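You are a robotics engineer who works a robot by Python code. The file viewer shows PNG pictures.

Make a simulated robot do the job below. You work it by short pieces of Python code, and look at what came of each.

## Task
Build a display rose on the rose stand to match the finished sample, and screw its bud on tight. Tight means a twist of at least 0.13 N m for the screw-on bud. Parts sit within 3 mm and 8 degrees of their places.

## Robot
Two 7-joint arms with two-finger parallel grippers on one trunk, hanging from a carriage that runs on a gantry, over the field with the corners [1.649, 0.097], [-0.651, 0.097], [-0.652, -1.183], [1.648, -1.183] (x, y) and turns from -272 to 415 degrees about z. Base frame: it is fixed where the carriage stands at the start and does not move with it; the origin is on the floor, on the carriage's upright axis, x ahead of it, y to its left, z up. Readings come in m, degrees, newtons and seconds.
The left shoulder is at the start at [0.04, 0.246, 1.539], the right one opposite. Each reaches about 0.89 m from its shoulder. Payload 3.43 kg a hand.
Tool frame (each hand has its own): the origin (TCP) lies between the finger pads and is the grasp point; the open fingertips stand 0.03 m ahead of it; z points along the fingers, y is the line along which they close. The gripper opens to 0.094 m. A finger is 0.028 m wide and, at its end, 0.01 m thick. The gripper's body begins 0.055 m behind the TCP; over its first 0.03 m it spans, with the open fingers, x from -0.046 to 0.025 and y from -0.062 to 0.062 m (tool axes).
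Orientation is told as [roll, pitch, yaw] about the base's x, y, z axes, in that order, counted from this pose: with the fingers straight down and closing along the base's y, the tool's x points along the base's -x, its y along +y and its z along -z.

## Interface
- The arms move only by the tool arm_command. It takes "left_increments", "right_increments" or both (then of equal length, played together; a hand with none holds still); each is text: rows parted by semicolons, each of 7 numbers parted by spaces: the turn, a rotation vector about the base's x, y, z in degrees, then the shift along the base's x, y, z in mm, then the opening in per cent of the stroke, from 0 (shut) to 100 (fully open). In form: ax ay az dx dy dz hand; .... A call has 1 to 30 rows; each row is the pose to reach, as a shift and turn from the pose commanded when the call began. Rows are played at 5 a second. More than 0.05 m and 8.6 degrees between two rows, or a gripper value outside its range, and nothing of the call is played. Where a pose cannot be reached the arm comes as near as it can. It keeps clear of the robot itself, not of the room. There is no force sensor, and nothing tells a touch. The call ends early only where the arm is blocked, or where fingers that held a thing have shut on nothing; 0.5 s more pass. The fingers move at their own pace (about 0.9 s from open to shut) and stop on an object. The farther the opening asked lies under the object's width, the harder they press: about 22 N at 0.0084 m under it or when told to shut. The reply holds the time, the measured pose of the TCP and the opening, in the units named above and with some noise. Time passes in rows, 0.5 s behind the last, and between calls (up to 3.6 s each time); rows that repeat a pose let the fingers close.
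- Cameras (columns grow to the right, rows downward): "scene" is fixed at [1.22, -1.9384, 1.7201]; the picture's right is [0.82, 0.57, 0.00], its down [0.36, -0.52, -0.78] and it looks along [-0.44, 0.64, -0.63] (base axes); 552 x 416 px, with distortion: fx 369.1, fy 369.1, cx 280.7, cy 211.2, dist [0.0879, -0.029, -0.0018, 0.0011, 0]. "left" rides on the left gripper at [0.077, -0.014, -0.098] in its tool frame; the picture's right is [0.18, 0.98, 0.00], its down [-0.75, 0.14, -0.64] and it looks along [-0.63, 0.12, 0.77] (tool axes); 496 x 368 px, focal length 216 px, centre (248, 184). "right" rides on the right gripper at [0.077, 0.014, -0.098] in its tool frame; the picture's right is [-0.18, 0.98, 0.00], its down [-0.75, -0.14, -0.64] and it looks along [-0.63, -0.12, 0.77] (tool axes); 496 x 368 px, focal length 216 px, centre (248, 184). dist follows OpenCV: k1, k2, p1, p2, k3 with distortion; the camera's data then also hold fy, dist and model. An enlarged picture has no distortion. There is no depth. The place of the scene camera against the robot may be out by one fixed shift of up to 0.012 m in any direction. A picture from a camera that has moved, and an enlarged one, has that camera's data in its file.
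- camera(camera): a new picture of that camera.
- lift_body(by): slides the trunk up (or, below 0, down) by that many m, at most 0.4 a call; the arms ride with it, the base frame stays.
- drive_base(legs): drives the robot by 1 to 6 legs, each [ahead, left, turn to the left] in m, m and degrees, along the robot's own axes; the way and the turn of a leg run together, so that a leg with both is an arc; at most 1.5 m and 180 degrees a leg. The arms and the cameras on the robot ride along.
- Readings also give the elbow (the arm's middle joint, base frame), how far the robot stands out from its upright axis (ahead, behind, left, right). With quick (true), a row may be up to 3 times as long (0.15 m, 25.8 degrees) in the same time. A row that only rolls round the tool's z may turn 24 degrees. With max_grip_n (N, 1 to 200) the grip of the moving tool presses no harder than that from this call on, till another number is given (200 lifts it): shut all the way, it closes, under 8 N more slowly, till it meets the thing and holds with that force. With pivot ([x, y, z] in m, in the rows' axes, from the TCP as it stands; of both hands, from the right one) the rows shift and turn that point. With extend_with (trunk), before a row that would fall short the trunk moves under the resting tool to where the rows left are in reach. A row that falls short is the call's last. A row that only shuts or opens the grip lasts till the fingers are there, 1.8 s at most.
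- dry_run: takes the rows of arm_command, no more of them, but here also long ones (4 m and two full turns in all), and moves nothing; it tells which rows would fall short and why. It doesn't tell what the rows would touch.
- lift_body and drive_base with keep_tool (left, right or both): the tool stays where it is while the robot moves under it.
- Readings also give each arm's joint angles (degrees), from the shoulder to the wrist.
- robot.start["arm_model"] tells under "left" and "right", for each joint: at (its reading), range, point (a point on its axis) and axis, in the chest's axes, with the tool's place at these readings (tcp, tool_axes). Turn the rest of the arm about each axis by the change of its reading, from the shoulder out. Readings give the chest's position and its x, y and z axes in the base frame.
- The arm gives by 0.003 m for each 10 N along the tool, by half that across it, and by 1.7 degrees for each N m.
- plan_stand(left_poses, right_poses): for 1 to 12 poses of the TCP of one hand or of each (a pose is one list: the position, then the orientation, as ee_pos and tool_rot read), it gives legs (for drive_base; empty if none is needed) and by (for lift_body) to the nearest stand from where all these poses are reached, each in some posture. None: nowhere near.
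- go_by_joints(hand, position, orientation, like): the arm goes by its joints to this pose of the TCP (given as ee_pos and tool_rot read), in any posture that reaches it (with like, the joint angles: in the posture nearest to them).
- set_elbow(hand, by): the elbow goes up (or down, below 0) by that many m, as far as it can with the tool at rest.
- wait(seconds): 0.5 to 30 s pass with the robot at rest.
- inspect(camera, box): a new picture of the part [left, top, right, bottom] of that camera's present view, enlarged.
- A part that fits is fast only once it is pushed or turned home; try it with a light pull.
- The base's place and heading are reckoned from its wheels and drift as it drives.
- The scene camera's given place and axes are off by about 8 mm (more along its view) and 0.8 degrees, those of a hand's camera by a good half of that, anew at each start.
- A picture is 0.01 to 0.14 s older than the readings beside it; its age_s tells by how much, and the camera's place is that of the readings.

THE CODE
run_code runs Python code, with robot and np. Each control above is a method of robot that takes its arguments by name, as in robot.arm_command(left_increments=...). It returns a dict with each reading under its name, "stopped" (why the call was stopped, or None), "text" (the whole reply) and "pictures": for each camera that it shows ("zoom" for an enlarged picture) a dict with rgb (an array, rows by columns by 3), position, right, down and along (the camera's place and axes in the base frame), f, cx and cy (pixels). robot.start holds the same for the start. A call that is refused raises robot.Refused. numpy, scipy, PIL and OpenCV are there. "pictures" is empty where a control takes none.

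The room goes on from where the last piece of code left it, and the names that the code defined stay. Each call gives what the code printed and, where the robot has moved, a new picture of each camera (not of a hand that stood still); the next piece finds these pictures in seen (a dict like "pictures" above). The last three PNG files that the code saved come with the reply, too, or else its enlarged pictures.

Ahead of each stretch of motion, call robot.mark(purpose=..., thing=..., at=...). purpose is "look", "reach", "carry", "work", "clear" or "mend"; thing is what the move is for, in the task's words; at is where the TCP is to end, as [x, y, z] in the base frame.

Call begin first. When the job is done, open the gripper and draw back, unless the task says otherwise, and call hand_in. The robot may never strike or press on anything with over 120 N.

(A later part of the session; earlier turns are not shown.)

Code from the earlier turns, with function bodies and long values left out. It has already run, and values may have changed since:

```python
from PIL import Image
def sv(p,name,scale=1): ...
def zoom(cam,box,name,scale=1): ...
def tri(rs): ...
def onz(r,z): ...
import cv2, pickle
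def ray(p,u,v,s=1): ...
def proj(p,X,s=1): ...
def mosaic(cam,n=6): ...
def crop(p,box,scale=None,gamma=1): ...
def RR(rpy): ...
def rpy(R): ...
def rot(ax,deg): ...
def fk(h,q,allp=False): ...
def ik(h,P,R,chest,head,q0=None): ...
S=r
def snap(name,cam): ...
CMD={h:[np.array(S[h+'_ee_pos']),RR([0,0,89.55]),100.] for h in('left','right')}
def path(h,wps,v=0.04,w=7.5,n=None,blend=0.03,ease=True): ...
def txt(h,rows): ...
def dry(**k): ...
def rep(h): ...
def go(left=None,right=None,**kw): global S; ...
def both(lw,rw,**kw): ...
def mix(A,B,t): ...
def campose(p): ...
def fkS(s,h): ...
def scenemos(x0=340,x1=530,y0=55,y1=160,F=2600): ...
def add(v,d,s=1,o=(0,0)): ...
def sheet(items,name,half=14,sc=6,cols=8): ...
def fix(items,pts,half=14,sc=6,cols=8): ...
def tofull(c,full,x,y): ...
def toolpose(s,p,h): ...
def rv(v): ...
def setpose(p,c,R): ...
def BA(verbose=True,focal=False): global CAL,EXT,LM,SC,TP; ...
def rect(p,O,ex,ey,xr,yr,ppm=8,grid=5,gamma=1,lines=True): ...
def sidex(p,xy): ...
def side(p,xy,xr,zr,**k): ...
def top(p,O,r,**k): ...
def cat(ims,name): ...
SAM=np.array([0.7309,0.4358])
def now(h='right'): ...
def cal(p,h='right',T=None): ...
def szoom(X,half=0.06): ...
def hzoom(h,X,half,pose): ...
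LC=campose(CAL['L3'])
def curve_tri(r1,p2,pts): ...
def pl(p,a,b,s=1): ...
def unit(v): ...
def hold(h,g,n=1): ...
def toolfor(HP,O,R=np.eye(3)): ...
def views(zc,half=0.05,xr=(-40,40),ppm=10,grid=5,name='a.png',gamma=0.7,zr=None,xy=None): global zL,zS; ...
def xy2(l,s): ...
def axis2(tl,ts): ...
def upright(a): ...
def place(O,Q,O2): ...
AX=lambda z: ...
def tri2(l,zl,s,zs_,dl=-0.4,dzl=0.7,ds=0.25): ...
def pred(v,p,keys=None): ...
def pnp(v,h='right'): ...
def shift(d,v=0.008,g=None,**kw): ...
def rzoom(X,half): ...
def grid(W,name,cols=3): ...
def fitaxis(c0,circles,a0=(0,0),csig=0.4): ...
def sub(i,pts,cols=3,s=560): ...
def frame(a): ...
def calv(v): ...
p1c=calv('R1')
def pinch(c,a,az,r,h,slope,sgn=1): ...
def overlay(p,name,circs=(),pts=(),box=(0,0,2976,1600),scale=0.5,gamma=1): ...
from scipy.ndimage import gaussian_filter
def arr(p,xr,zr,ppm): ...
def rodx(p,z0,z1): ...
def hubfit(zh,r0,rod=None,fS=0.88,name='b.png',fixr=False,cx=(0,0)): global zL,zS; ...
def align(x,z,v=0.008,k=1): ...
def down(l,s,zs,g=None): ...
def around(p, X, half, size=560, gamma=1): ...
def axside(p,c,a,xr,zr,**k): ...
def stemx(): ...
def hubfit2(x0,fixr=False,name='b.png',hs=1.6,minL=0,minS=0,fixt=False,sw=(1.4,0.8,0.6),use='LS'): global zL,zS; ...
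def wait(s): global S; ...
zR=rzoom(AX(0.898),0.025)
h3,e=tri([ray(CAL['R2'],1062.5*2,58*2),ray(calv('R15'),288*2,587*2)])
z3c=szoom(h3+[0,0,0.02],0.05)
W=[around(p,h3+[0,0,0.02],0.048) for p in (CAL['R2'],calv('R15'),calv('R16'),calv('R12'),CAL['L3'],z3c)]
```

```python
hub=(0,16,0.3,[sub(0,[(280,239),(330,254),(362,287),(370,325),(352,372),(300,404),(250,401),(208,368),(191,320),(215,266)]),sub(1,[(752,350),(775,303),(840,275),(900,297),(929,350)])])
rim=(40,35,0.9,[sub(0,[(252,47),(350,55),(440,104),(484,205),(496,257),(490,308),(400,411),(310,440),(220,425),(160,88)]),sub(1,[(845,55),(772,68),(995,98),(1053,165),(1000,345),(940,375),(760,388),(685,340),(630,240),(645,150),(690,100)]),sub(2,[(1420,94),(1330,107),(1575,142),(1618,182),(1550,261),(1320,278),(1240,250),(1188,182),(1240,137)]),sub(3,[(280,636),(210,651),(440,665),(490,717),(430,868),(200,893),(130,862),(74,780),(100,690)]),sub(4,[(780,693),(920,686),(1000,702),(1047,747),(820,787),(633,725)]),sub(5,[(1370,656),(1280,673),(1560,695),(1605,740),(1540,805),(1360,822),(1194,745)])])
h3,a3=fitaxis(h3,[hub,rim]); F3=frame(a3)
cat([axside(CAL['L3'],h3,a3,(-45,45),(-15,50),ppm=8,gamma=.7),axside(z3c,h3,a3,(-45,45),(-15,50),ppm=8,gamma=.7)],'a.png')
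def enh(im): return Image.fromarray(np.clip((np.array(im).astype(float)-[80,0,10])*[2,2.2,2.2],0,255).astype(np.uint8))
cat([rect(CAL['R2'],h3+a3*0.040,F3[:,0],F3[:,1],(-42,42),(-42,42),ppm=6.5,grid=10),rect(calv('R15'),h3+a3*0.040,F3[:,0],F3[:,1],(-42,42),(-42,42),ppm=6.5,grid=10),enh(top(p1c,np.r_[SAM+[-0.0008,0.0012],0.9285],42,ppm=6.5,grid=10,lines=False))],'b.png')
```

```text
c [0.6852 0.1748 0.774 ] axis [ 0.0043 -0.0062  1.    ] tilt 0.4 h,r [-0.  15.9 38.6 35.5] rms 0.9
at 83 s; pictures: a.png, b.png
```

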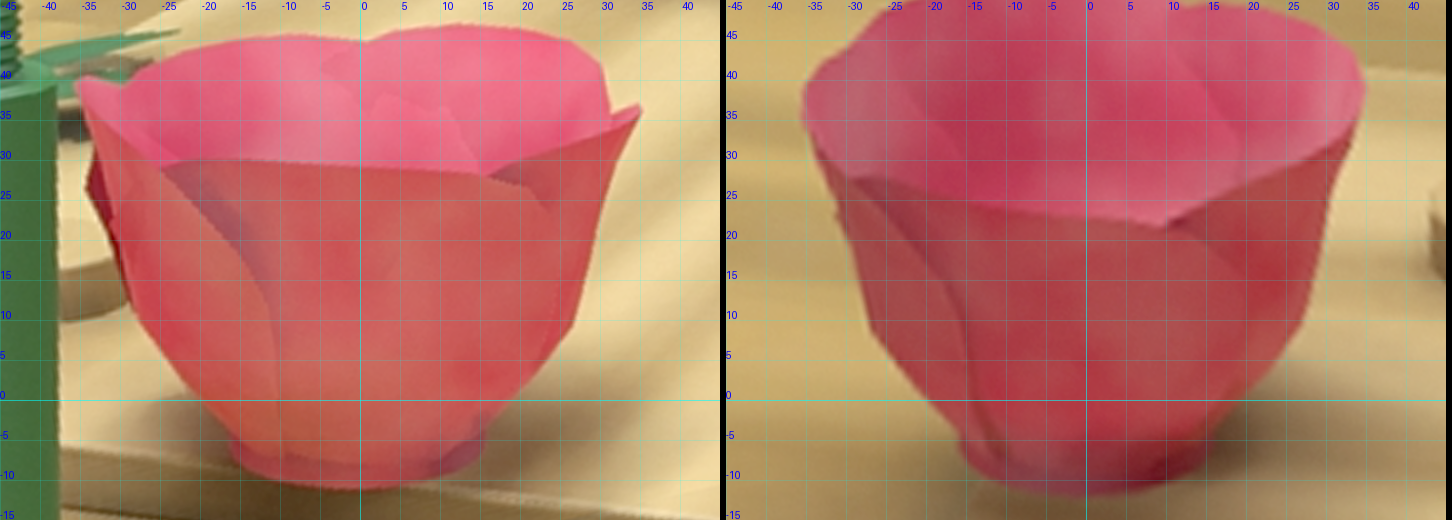

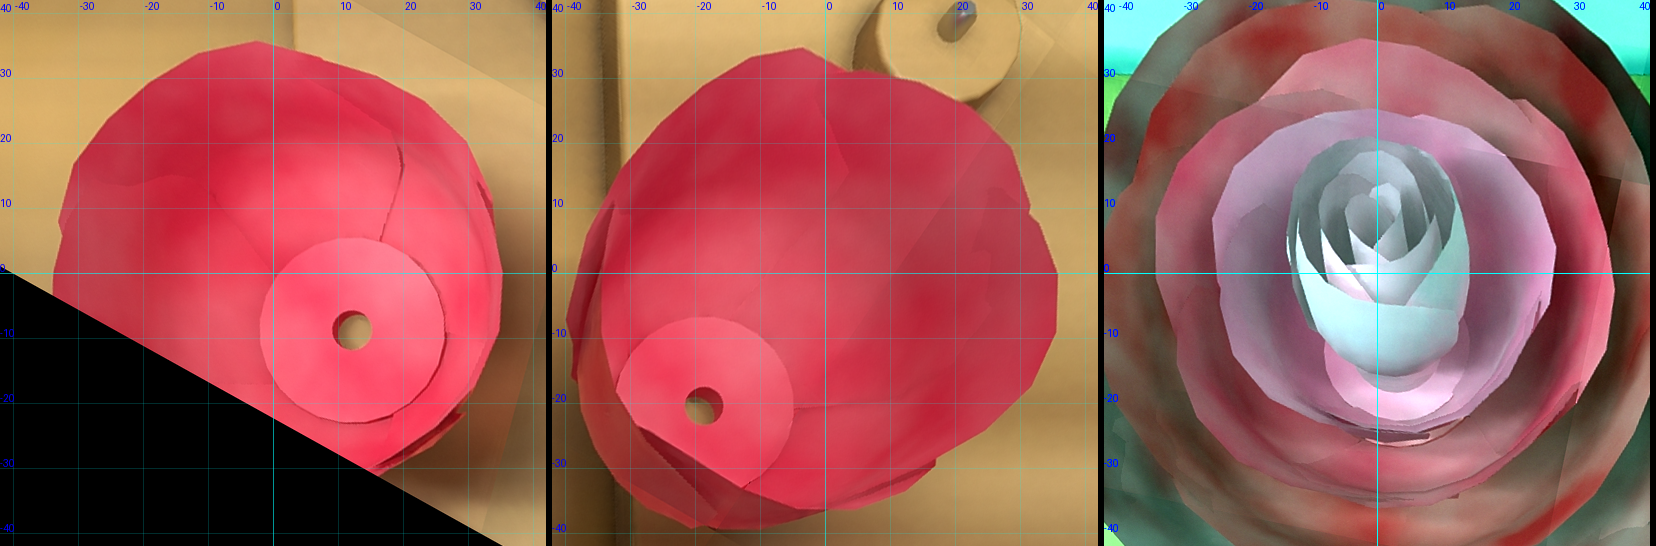

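```python
P,R,_=CMD['right']; P2=P-[0,0,0.004]
go(right=[(P-[0,0,0.002],R,0),(P2,R,0)])
up=P2-0.035*R[:,2]+[0,0,0.002]
robot.mark(purpose='clear',thing='second petal cup',at=up.tolist())
go(right=hold('right',15))
views(0.91,0.05,(-60,60),6,10,'a.png')
go(right=[(a,b,15) for a,b,c in path('right',[(up,None,None)],v=0.02)])
views(0.91,0.05,(-60,60),6,10,'b.png'); zR=rzoom(AX(0.89),0.06); sv(zR,'c.png',1.5)
```

```text
t 83.2 stopped None {"right joints allow a turn about the tool's z of": [80.0, -360.0]} chest [0.5452, -0.1898, 1.5383]
right pos [0.5033, 0.0903, 0.9438] rot [15.2, 0.1, 58.8] w 0.007 | err mm [-1.3 -2.1  0.2] deg [-0.03  0.01 -0.  ] q [-6.8, 7.1, -46.2, 93.2, -9.3, -68.4, 86.4]
t 84.0 stopped None {"right joints allow a turn about the tool's z of": [80.0, -360.0]} chest [0.5452, -0.1898, 1.5383]
right pos [0.5033, 0.0904, 0.9439] rot [15.2, 0.1, 58.8] w 0.0142 | err mm [-1.3 -2.   0.3] deg [-0.03  0.01 -0.  ] q [-6.8, 7.1, -46.2, 93.2, -9.3, -68.3, 86.4]
t 85.1 stopped None {"right joints allow a turn about the tool's z of": [100.0, -360.0]} chest [0.5453, -0.1898, 1.5383]
right pos [0.5118, 0.0849, 0.9798] rot [15.1, 0.1, 58.8] w 0.0142 | err mm [-0.7 -2.8  0.4] deg [-0.09 -0.08 -0.  ] q [-9.6, 8.0, -43.9, 101.1, -10.8, -73.8, 85.8]
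at 85 s; pictures: scene, right, a.png, b.png, c.png
```

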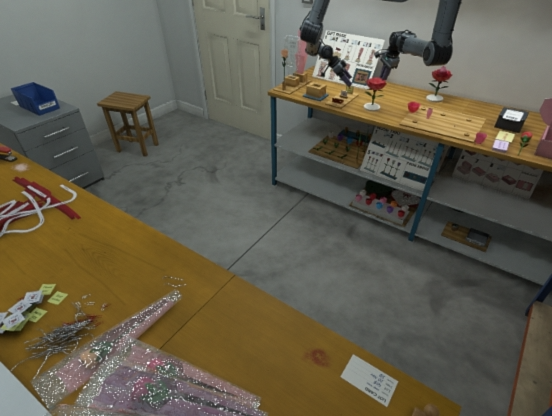

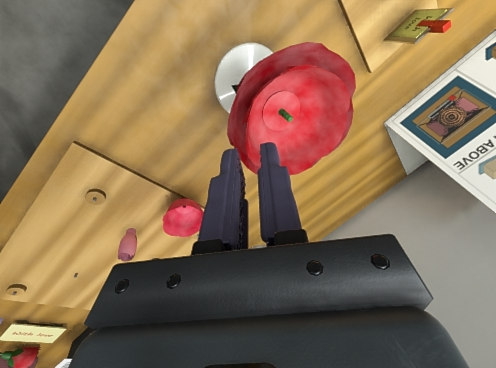

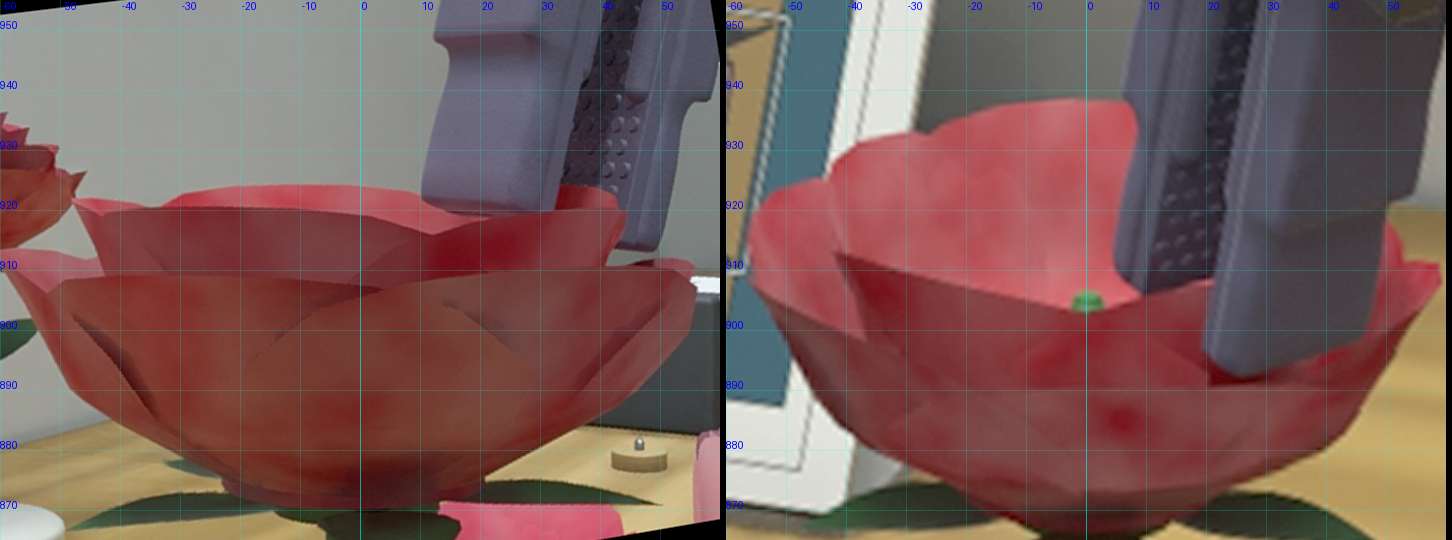

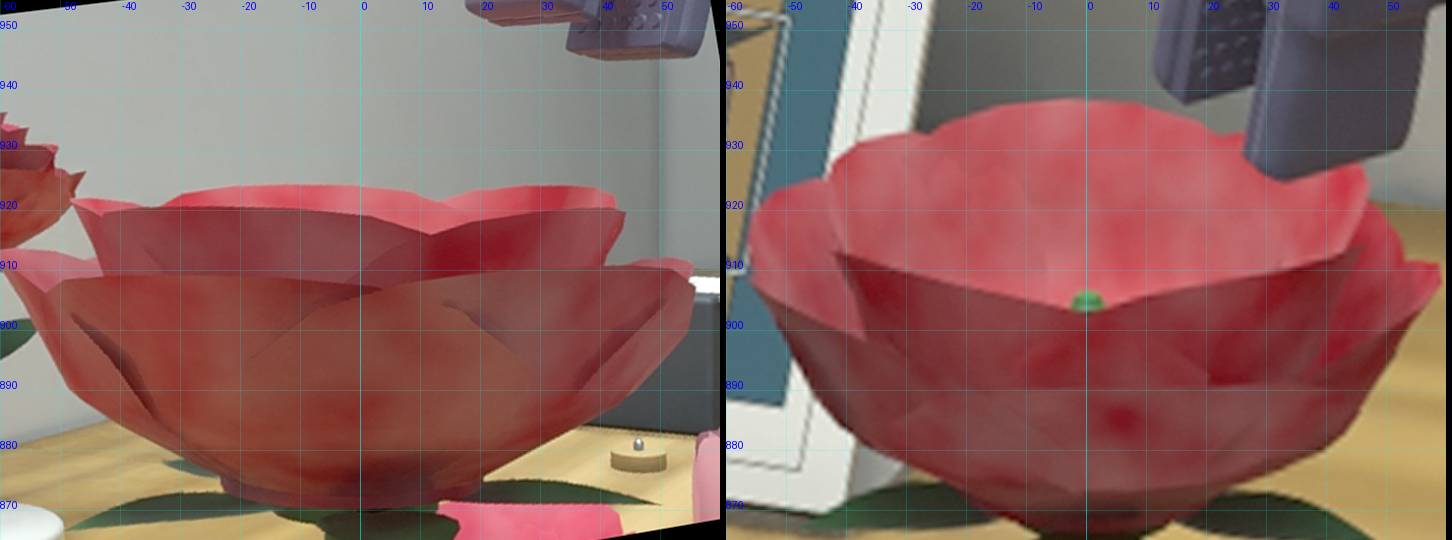

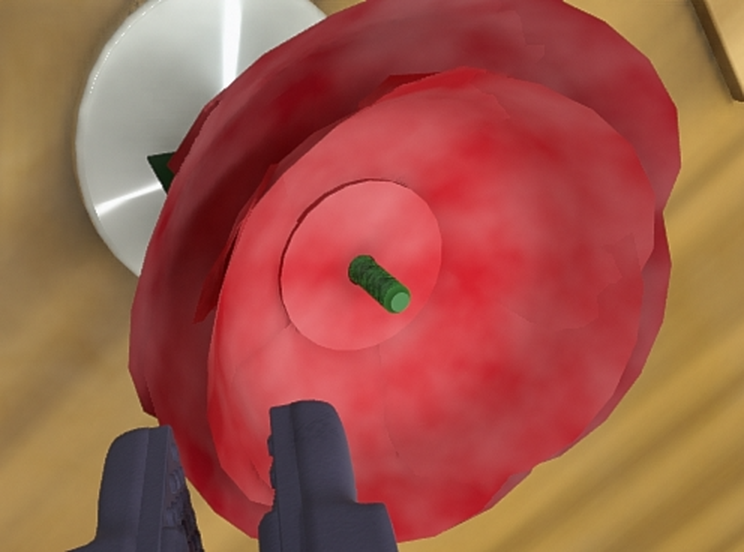

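```python
a3=np.array([0,0,1.]); Pg=np.r_[h3[:2],0.8316]; Rg=RR([0,0,52]); OFF=np.array([-0.0008,-0.0014,0.0002])
rows=path('right',[(Pg+[-0.04,-0.02,0.12],Rg,96),(Pg+[0,0,0.027]-OFF,Rg,96)],v=0.036)
r=dry(right=rows)
if 'every row' in r['text']:
    robot.mark(purpose='reach',thing='third petal cup',at=Pg.tolist())
    go(right=rows); snap('R19','right'); p=calv('R19'); print((now()[0]-CMD['right'][0])*1000)
    overlay(p,'a.png',[(h3,a3,15.9),(h3+a3*0.0386,a3,35.5)],[h3]+[LM[k] for k in('pin','p1','p2','p3','D')]);
```

```text
every row is in reach
t 87.4 stopped None {"right joints allow a turn about the tool's z of": [100.0, -360.0]} chest [0.5453, -0.1898, 1.5384]
right pos [0.6871, 0.1761, 0.8582] rot [0.2, 0.0, 51.9] w 0.0905 | err mm [ 1.1 -0.1 -0.2] deg [ 0.12  0.16 -0.1 ] q [0.4, 6.3, -22.7, 72.0, -17.0, -69.0, 76.2]
[ 1.1646  0.9225 -1.0281]
at 87 s; pictures: scene, right, a.png
```

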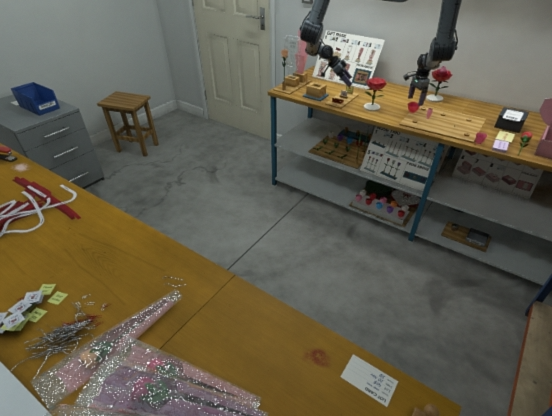

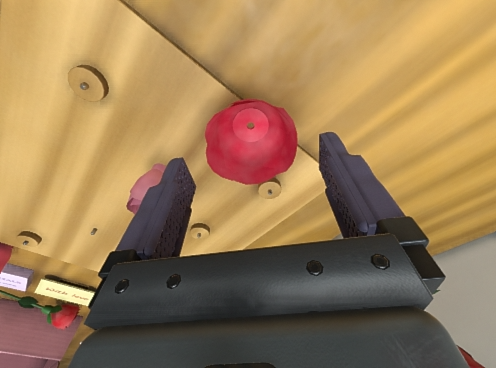

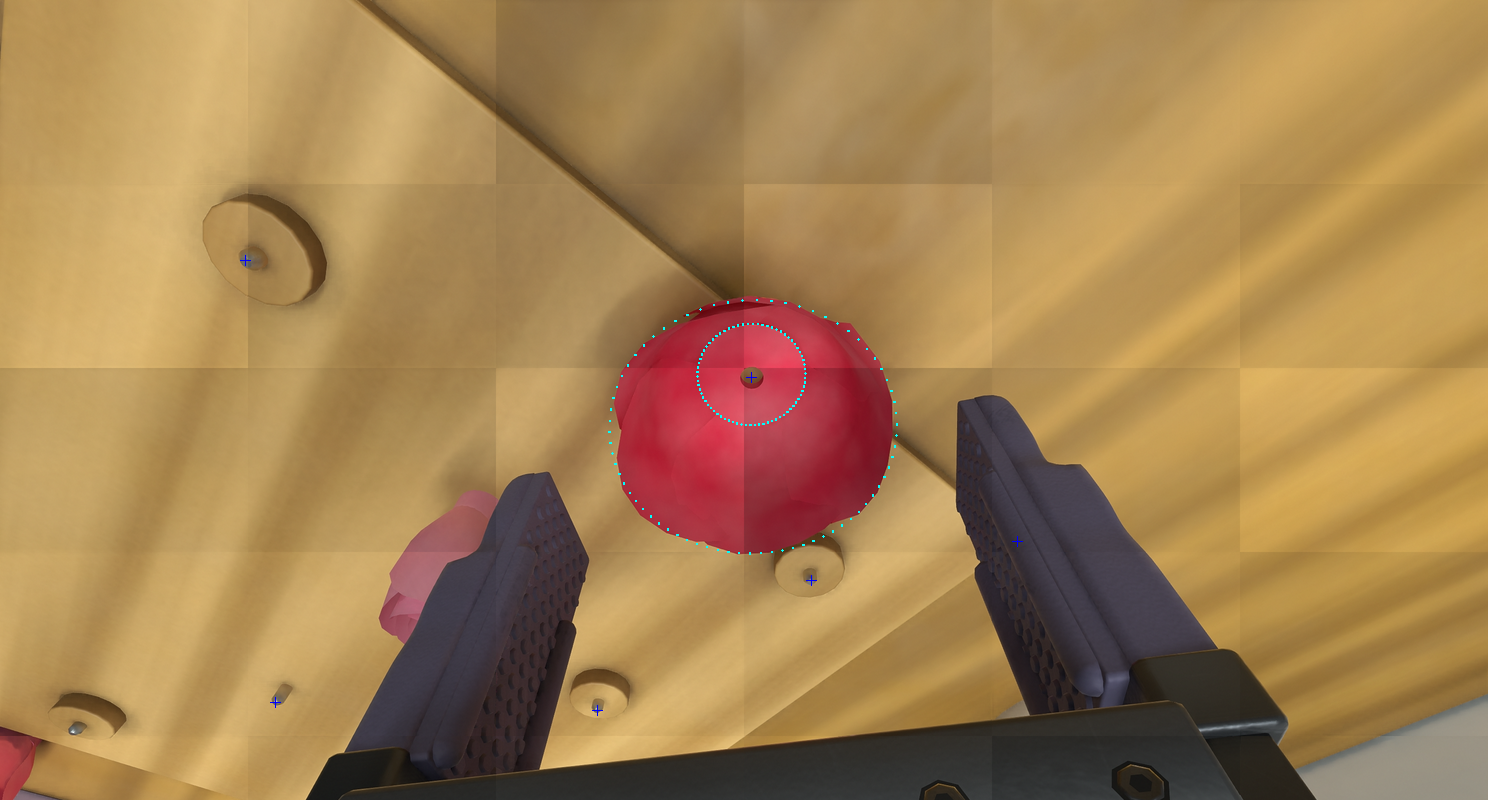

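```python
OFF=np.array([-0.0004,-0.0008,0.0])
rows=path('right',[(Pg-OFF,Rg,88)],v=0.014)
go(right=rows+[(rows[-1][0],rows[-1][1],0)],max_grip_n=13)
snap('R20','right'); p=calv('R20'); print((now()[0]-CMD['right'][0])*1000)
overlay(p,'a.png',[(h3,a3,15.9),(h3+a3*0.0386,a3,35.5)],[h3]+[LM[k] for k in('pin','p1','p2','p3','D')],box=(700,400,2300,1500),scale=0.6);
z=szoom(h3+[0,0,0.02],0.05); overlay(z,'b.png',[(h3+a3*0.0386,a3,35.5)],box=(0,0,552,416),scale=1.5);
```

```text
t 89.6 stopped None {"right joints allow a turn about the tool's z of": [90.0, -360.0]} chest [0.5452, -0.1898, 1.5383]
right pos [0.6859, 0.174, 0.8303] rot [0.3, 0.0, 52.0] w 0.066 | err mm [ 0.3 -1.6 -1.3] deg [0.18 0.24 0.  ] q [2.4, 5.9, -24.7, 65.2, -14.7, -64.0, 75.3]
[ 0.8298 -1.0249 -1.5429]
at 90 s; pictures: scene, right, a.png, b.png
```

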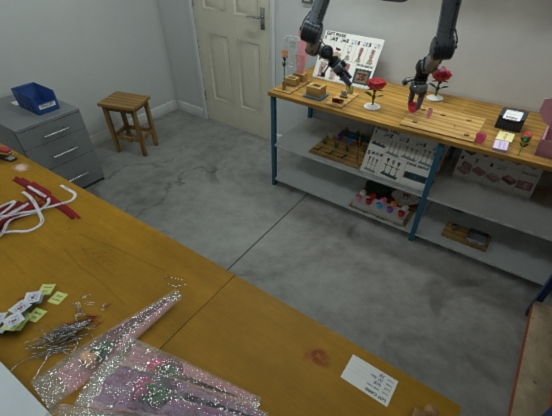

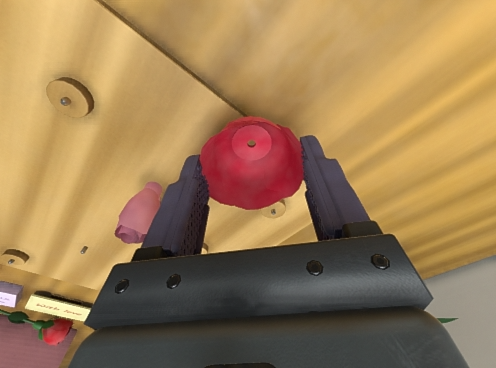

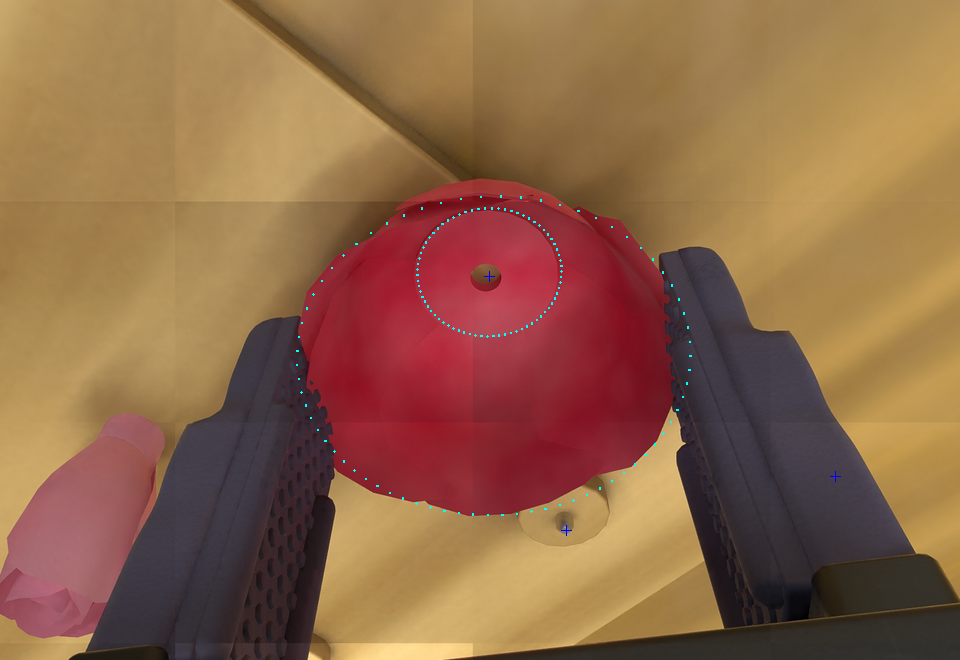

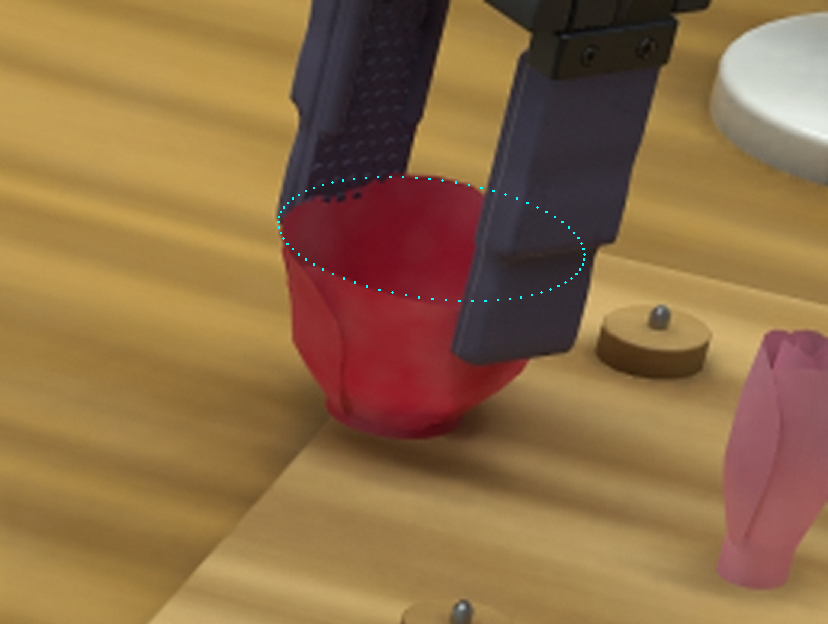

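```python
T=now(); HP=(T[1].T@(np.r_[h3[:2]+[0.0006,-0.0004],0.768]-T[0]),T[1].T); Pf,Rf=toolfor(HP,AX(0.927),rot('z',38))
OFF=np.array([-0.0008,-0.0018,0.0]); P=CMD['right'][0]
rows=path('right',[(P+[0,0,0.08],None,None),(Pf+[0.10,0.028,0.018],Rf,None),(Pf+[0.012,0.003,0.014],Rf,None),(Pf-OFF,Rf,None)],v=0.032,w=7.5,blend=0.018)
for P_,R_,g in rows: print((P_+R_@HP[0]).round(3))
r=dry(right=rows)
if 'every row' in r['text']:
    robot.mark(purpose='carry',thing='third petal cup',at=(Pf-[0,0,0.038]).tolist())
    go(right=rows); wait(0.6)
    views(0.94,0.05,(-60,60),6,10,'a.png')
    snap('R21','right')
    x=hubfit2([0,0,927,0,0,15.9],sw=(2.5,1.4,0.8,0.6),minL=922)
```

```text
[0.685 0.175 0.782]
[0.685 0.175 0.807]
[0.685 0.175 0.837]
[0.671 0.171 0.86 ]
[0.648 0.165 0.879]
[0.625 0.159 0.897]
[0.602 0.152 0.915]
[0.579 0.146 0.933]
[0.554 0.139 0.944]
[0.524 0.131 0.943]
[0.495 0.122 0.942]
[0.473 0.117 0.936]
[0.465 0.116 0.927]
every row is in reach
t 92.6 stopped None {"right joints allow a turn about the tool's z of": [160.0, -300.0]} chest [0.5452, -0.1897, 1.5383]
right pos [0.4655, 0.1132, 0.9886] rot [0.0, -0.1, 89.7] w 0.066 | err mm [ 0.3 -3.  -0.5] deg [ 0.08 -0.21 -0.3 ] q [3.8, -4.4, -46.5, 84.9, -24.5, -90.7, 70.9]
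stem -0.55 | offL 0.13 offS 0.97 z 926.18 tiltL 0.1 tiltS 0.1 r 15.94 dzS 0.30 med res 0.02
at 93 s; pictures: scene, right, a.png, b.png
```

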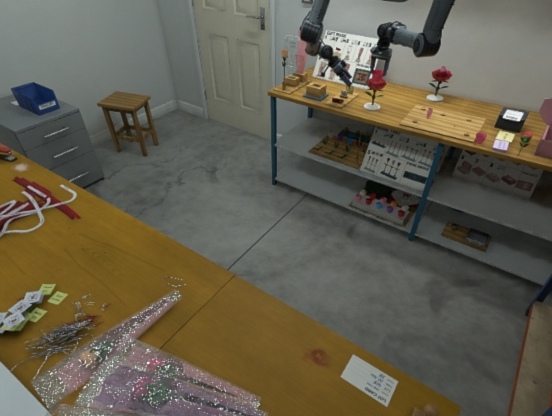

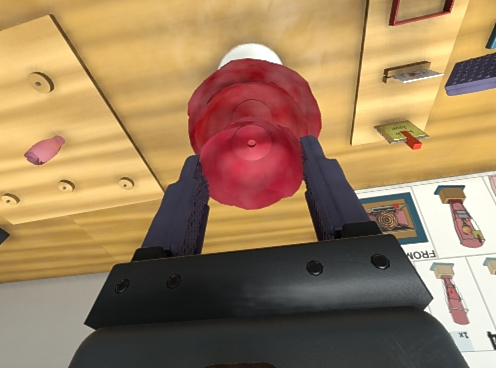

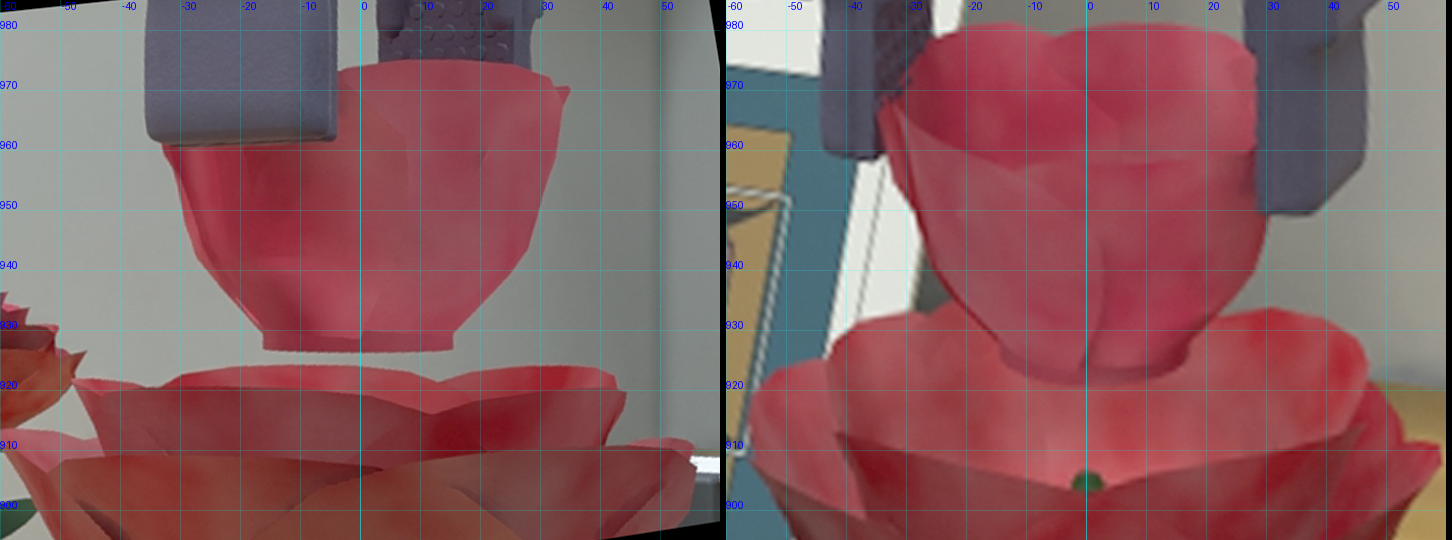

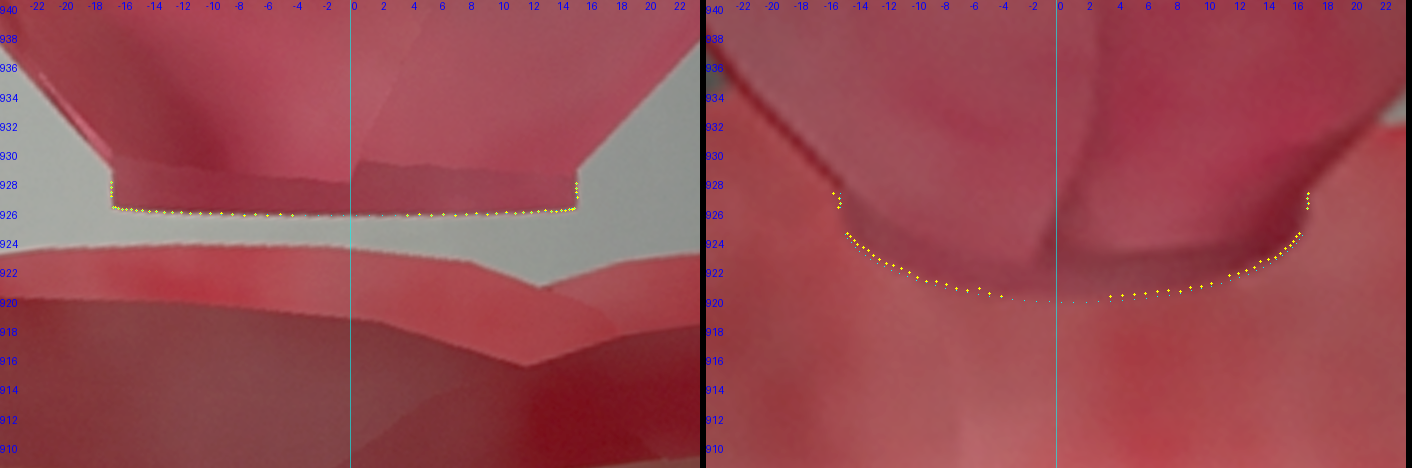

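```python
def stemS():
    p=szoom(AX(0.80),0.05); a=arr(p,(-8,8),(786,806),20).mean(0); g=np.abs(np.gradient(gaussian_filter(a[:,0],2))); out=[]
    for lo,hi in((20,80),(235,295)):
        i=lo+np.argmax(g[lo:hi]); j=np.arange(i-12,i+13); out.append((j*g[j]**2).sum()/(g[j]**2).sum()/20-8)
    return np.mean(out)
def grab(zc): return dict(L=hzoom('left',AX(zc/1000),0.04,LC),S=szoom(AX(zc/1000),0.05),stem=stemx())
def setref(x,xr,zr):
    global REF; REF=dict(g=grab(np.mean(zr)),x=np.array(x),xr=xr,zr=zr)
def track(dz):
    xr,zr=REF['xr'],REF['zr']; g=grab(np.mean(zr)+dz); out=[]; ppm=10; m=4
    for k in 'LS':
        def E(a):
            a=gaussian_filter(a,(2,2,0)); return np.sqrt(np.sqrt((np.gradient(a,axis=0)**2+np.gradient(a,axis=1)**2).sum(2))).astype(np.float32)
        A=E(arr(REF['g'][k],xr,zr,ppm)); B=E(arr(g[k],(xr[0]-m,xr[1]+m),(zr[0]+dz-m,zr[1]+dz+m),ppm))
        C=cv2.matchTemplate(B,A,cv2.TM_CCOEFF_NORMED); j,i=np.unravel_index(np.argmax(C),C.shape); out.append((i/ppm-m,dz-(j/ppm-m),C.max()))
    x=REF['x'].copy(); x[0]+=out[0][0]-(g['stem']-REF['g']['stem']); x[1]+=out[1][0]; x[2]+=out[0][1]
    print('track offL %.2f offS %.2f z %.2f'%tuple(x[:3]),np.round(out,2).tolist()); return x
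print('stem in scene',stemS())
setref(x,(-40,40),(950,980))
down(-0.13,-0.9,(2,6,10,14,17,18.2)); wait(0.5)
x=track(-18.2)
zR=rzoom(AX(0.912),0.025); sv(zR,'a.png',1.2); views(0.925,0.05,(-60,60),6,10,'b.png')
```

```text
stem in scene 0.2541998017749809
t 94.5 stopped None {"right joints allow a turn about the tool's z of": [150.0, -360.0]} chest [0.5452, -0.1898, 1.5383]
right pos [0.4656, 0.1148, 0.9707] rot [0.1, -0.1, 89.7] w 0.066 | err mm [ 1.2 -1.1 -0.2] deg [ 0.08 -0.11 -0.3 ] q [4.9, -4.0, -47.8, 81.8, -23.7, -87.7, 71.2]
track offL -0.38 offS -0.03 z 907.38 [[-0.5, -18.8, 0.81], [-1.0, -16.6, 0.78]]
at 95 s; pictures: scene, right, a.png, b.png
```

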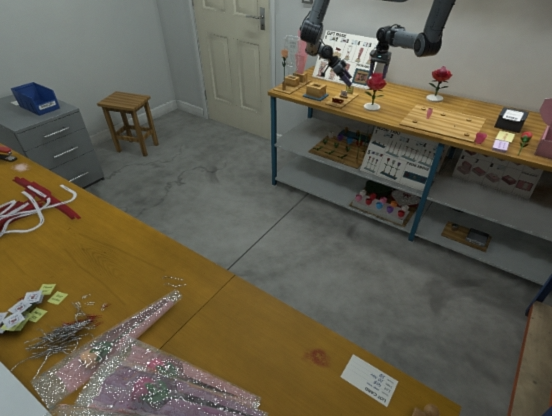

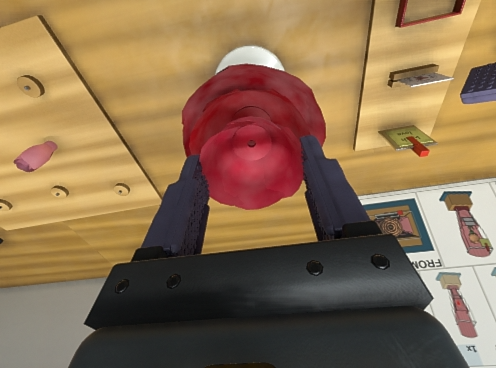

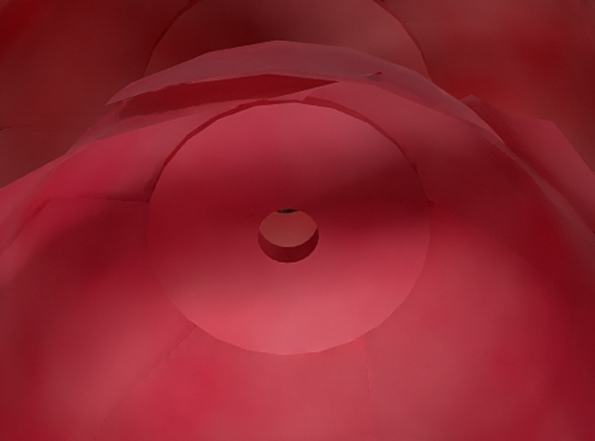

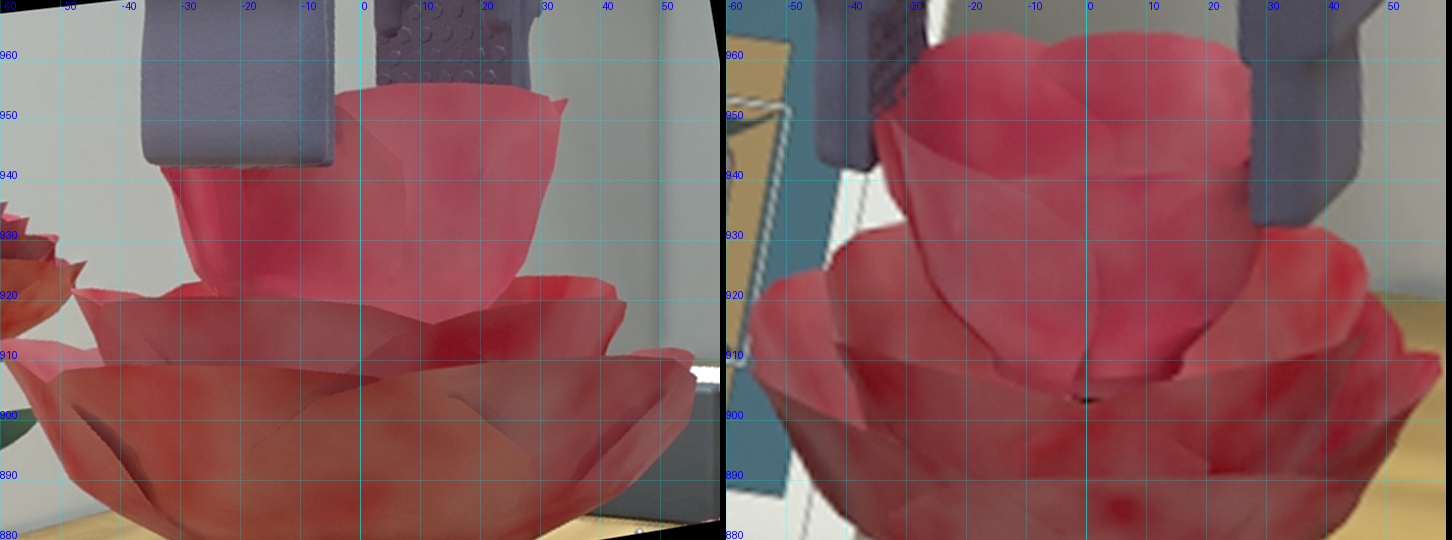

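```python
down(0.25,0,(1,3,5.5,8,10,11))
x=track(-29)
zR=rzoom(AX(0.904),0.025); sv(zR,'a.png',1.2); views(0.925,0.05,(-60,60),6,10,'b.png')
```

```text
t 96.5 stopped None {"right joints allow a turn about the tool's z of": [130.0, -360.0]} chest [0.5452, -0.1898, 1.5383]
right pos [0.4644, 0.1148, 0.9605] rot [0.1, -0.1, 89.7] w 0.066 | err mm [-0.  -0.8  0.6] deg [ 0.08 -0.11 -0.3 ] q [5.6, -3.8, -48.5, 79.7, -23.0, -85.8, 71.3]
track offL -1.25 offS 0.07 z 895.58 [[-1.4, -30.6, 0.6], [-0.9, -27.1, 0.66]]
at 97 s; pictures: scene, right, a.png, b.png
```

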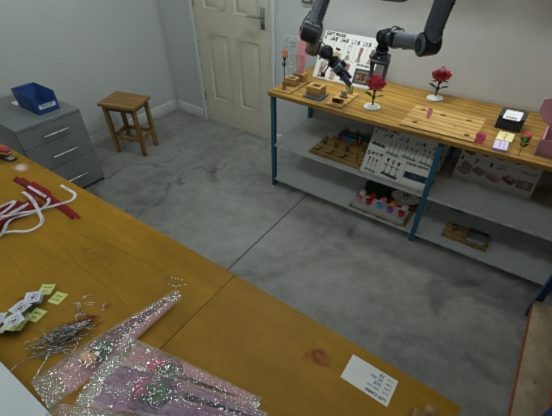

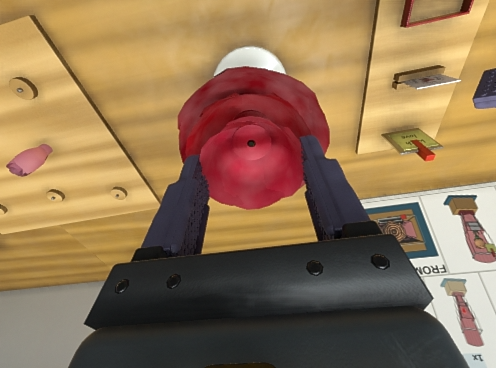

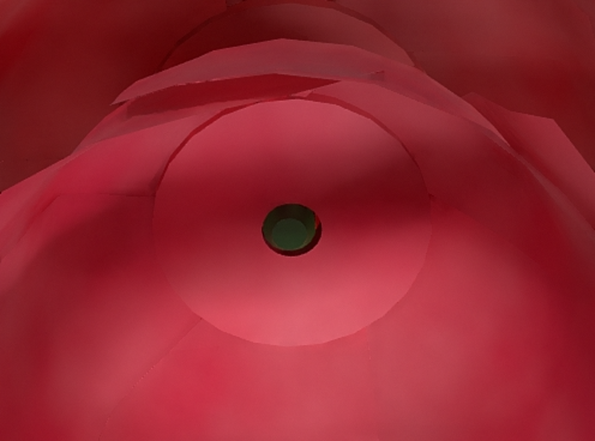

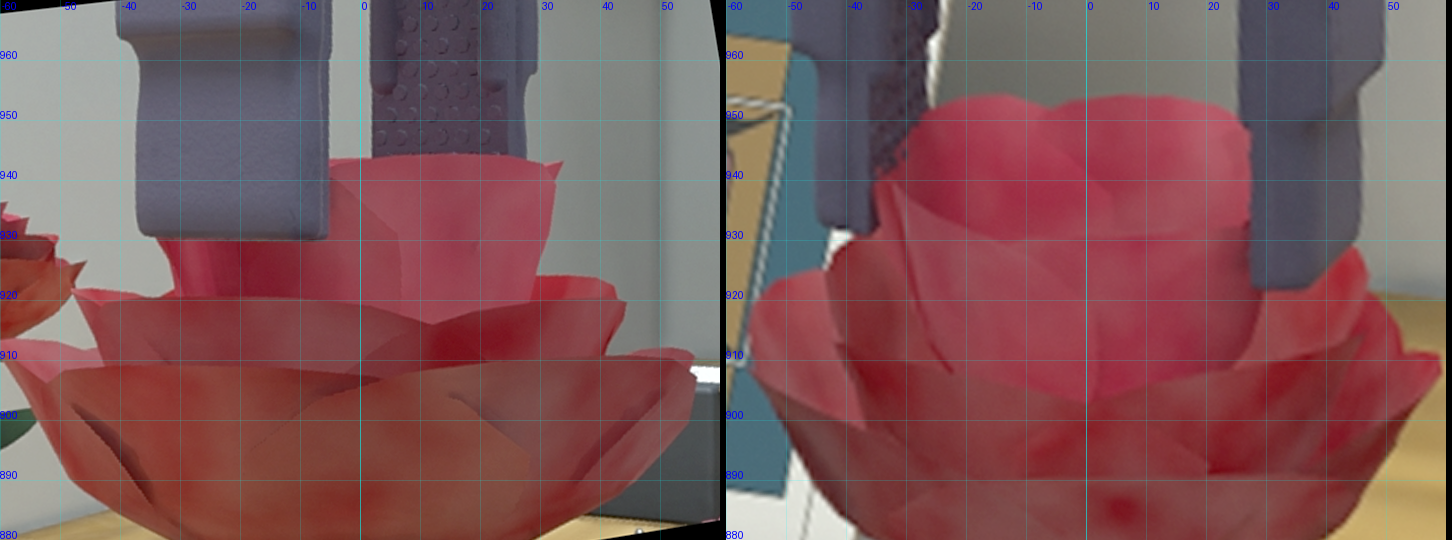

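```python
down(0.8,0,(1.5,3.5,5.2,6))
zR=rzoom(AX(0.9),0.025); sv(zR,'a.png',1)
P,R,_=CMD['right']; up=P+[0,0,0.03]
robot.mark(purpose='clear',thing='third petal cup',at=up.tolist())
go(right=[(a,b,82) for a,b,c in hold('right',82)+path('right',[(up,None,None)],v=0.02)])
views(0.915,0.05,(-60,60),6,10,'b.png'); zR=rzoom(AX(0.9),0.05); sv(zR,'c.png',1.5)
```

```text
t 97.7 stopped None {"right joints allow a turn about the tool's z of": [130.0, -360.0]} chest [0.5452, -0.1898, 1.5377]
right pos [0.4662, 0.1123, 0.9539] rot [0.1, -0.1, 89.7] w 0.066 | err mm [ 1.5 -2.6  0. ] deg [ 0.08 -0.11 -0.3 ] q [6.4, -3.5, -48.7, 78.3, -27.5, -84.5, 75.7]
t 99.4 stopped None {"right joints allow a turn about the tool's z of": [160.0, -360.0]} chest [0.5453, -0.1898, 1.5377]
right pos [0.466, 0.1127, 0.9848] rot [0.1, -0.1, 89.7] w 0.0767 | err mm [ 1.3 -2.2  0.9] deg [ 0.08 -0.11 -0.3 ] q [4.2, -4.4, -45.9, 84.1, -28.7, -90.0, 74.5]
at 99 s; pictures: scene, right, a.png, b.png, c.png
```

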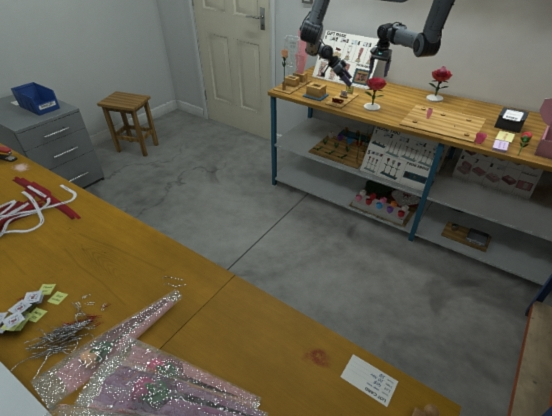

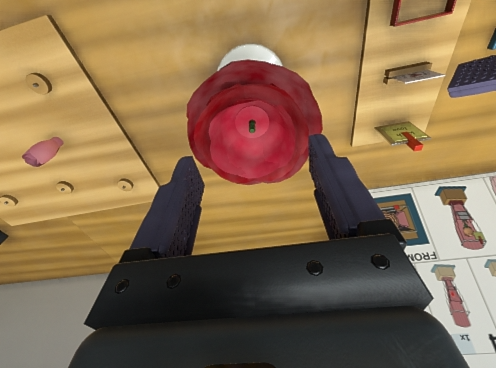

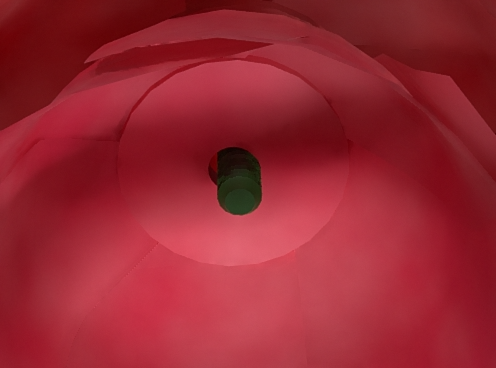

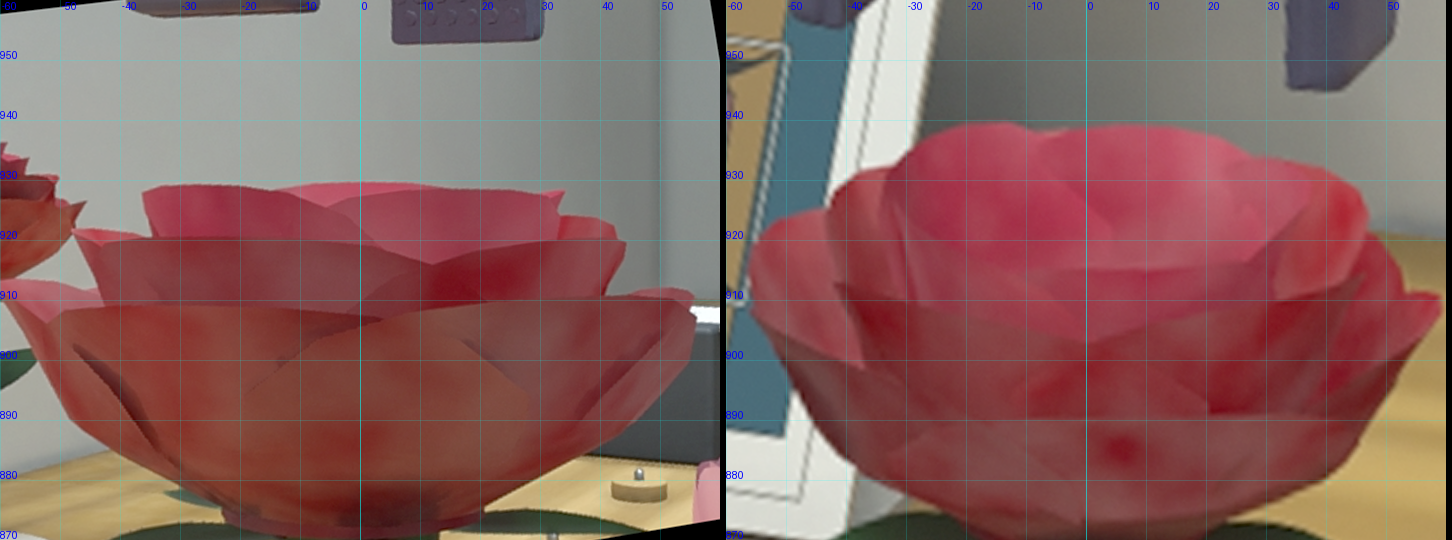

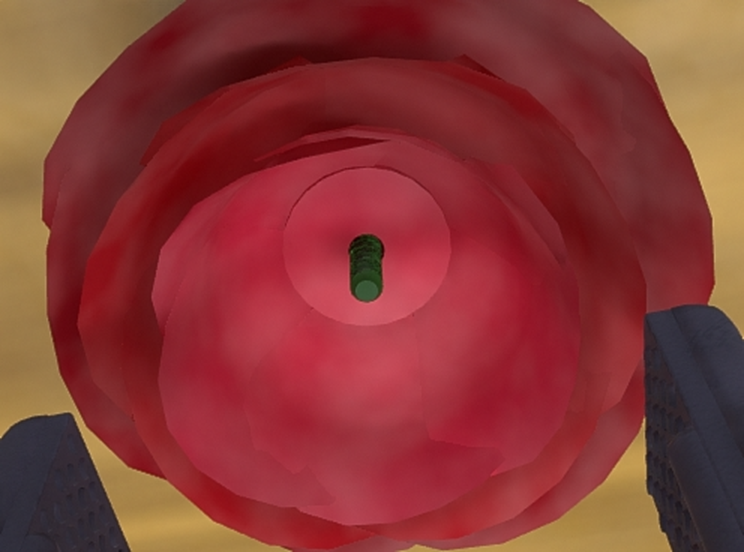

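```python
z4c=szoom([1.08,0.01,0.78],0.05)
c4,e=tri([ray(CAL['S'],965,567),ray(CAL['R2'],157*2,213*2),ray(calv('R5'),376*2,720*2)]); print(c4,e)
W=[around(p,np.r_[c4[:2],0.783],0.04) for p in (CAL['R2'],calv('R5'),calv('R6'),CAL['L2'],calv('R7'),z4c)]
grid(W,'c.png')
```

```text
[1.0804 0.021  0.8007] [0.0017235155756383726, 0.0016215318071293367, 0.0014645499515975944]
at 99 s; pictures: c.png
```

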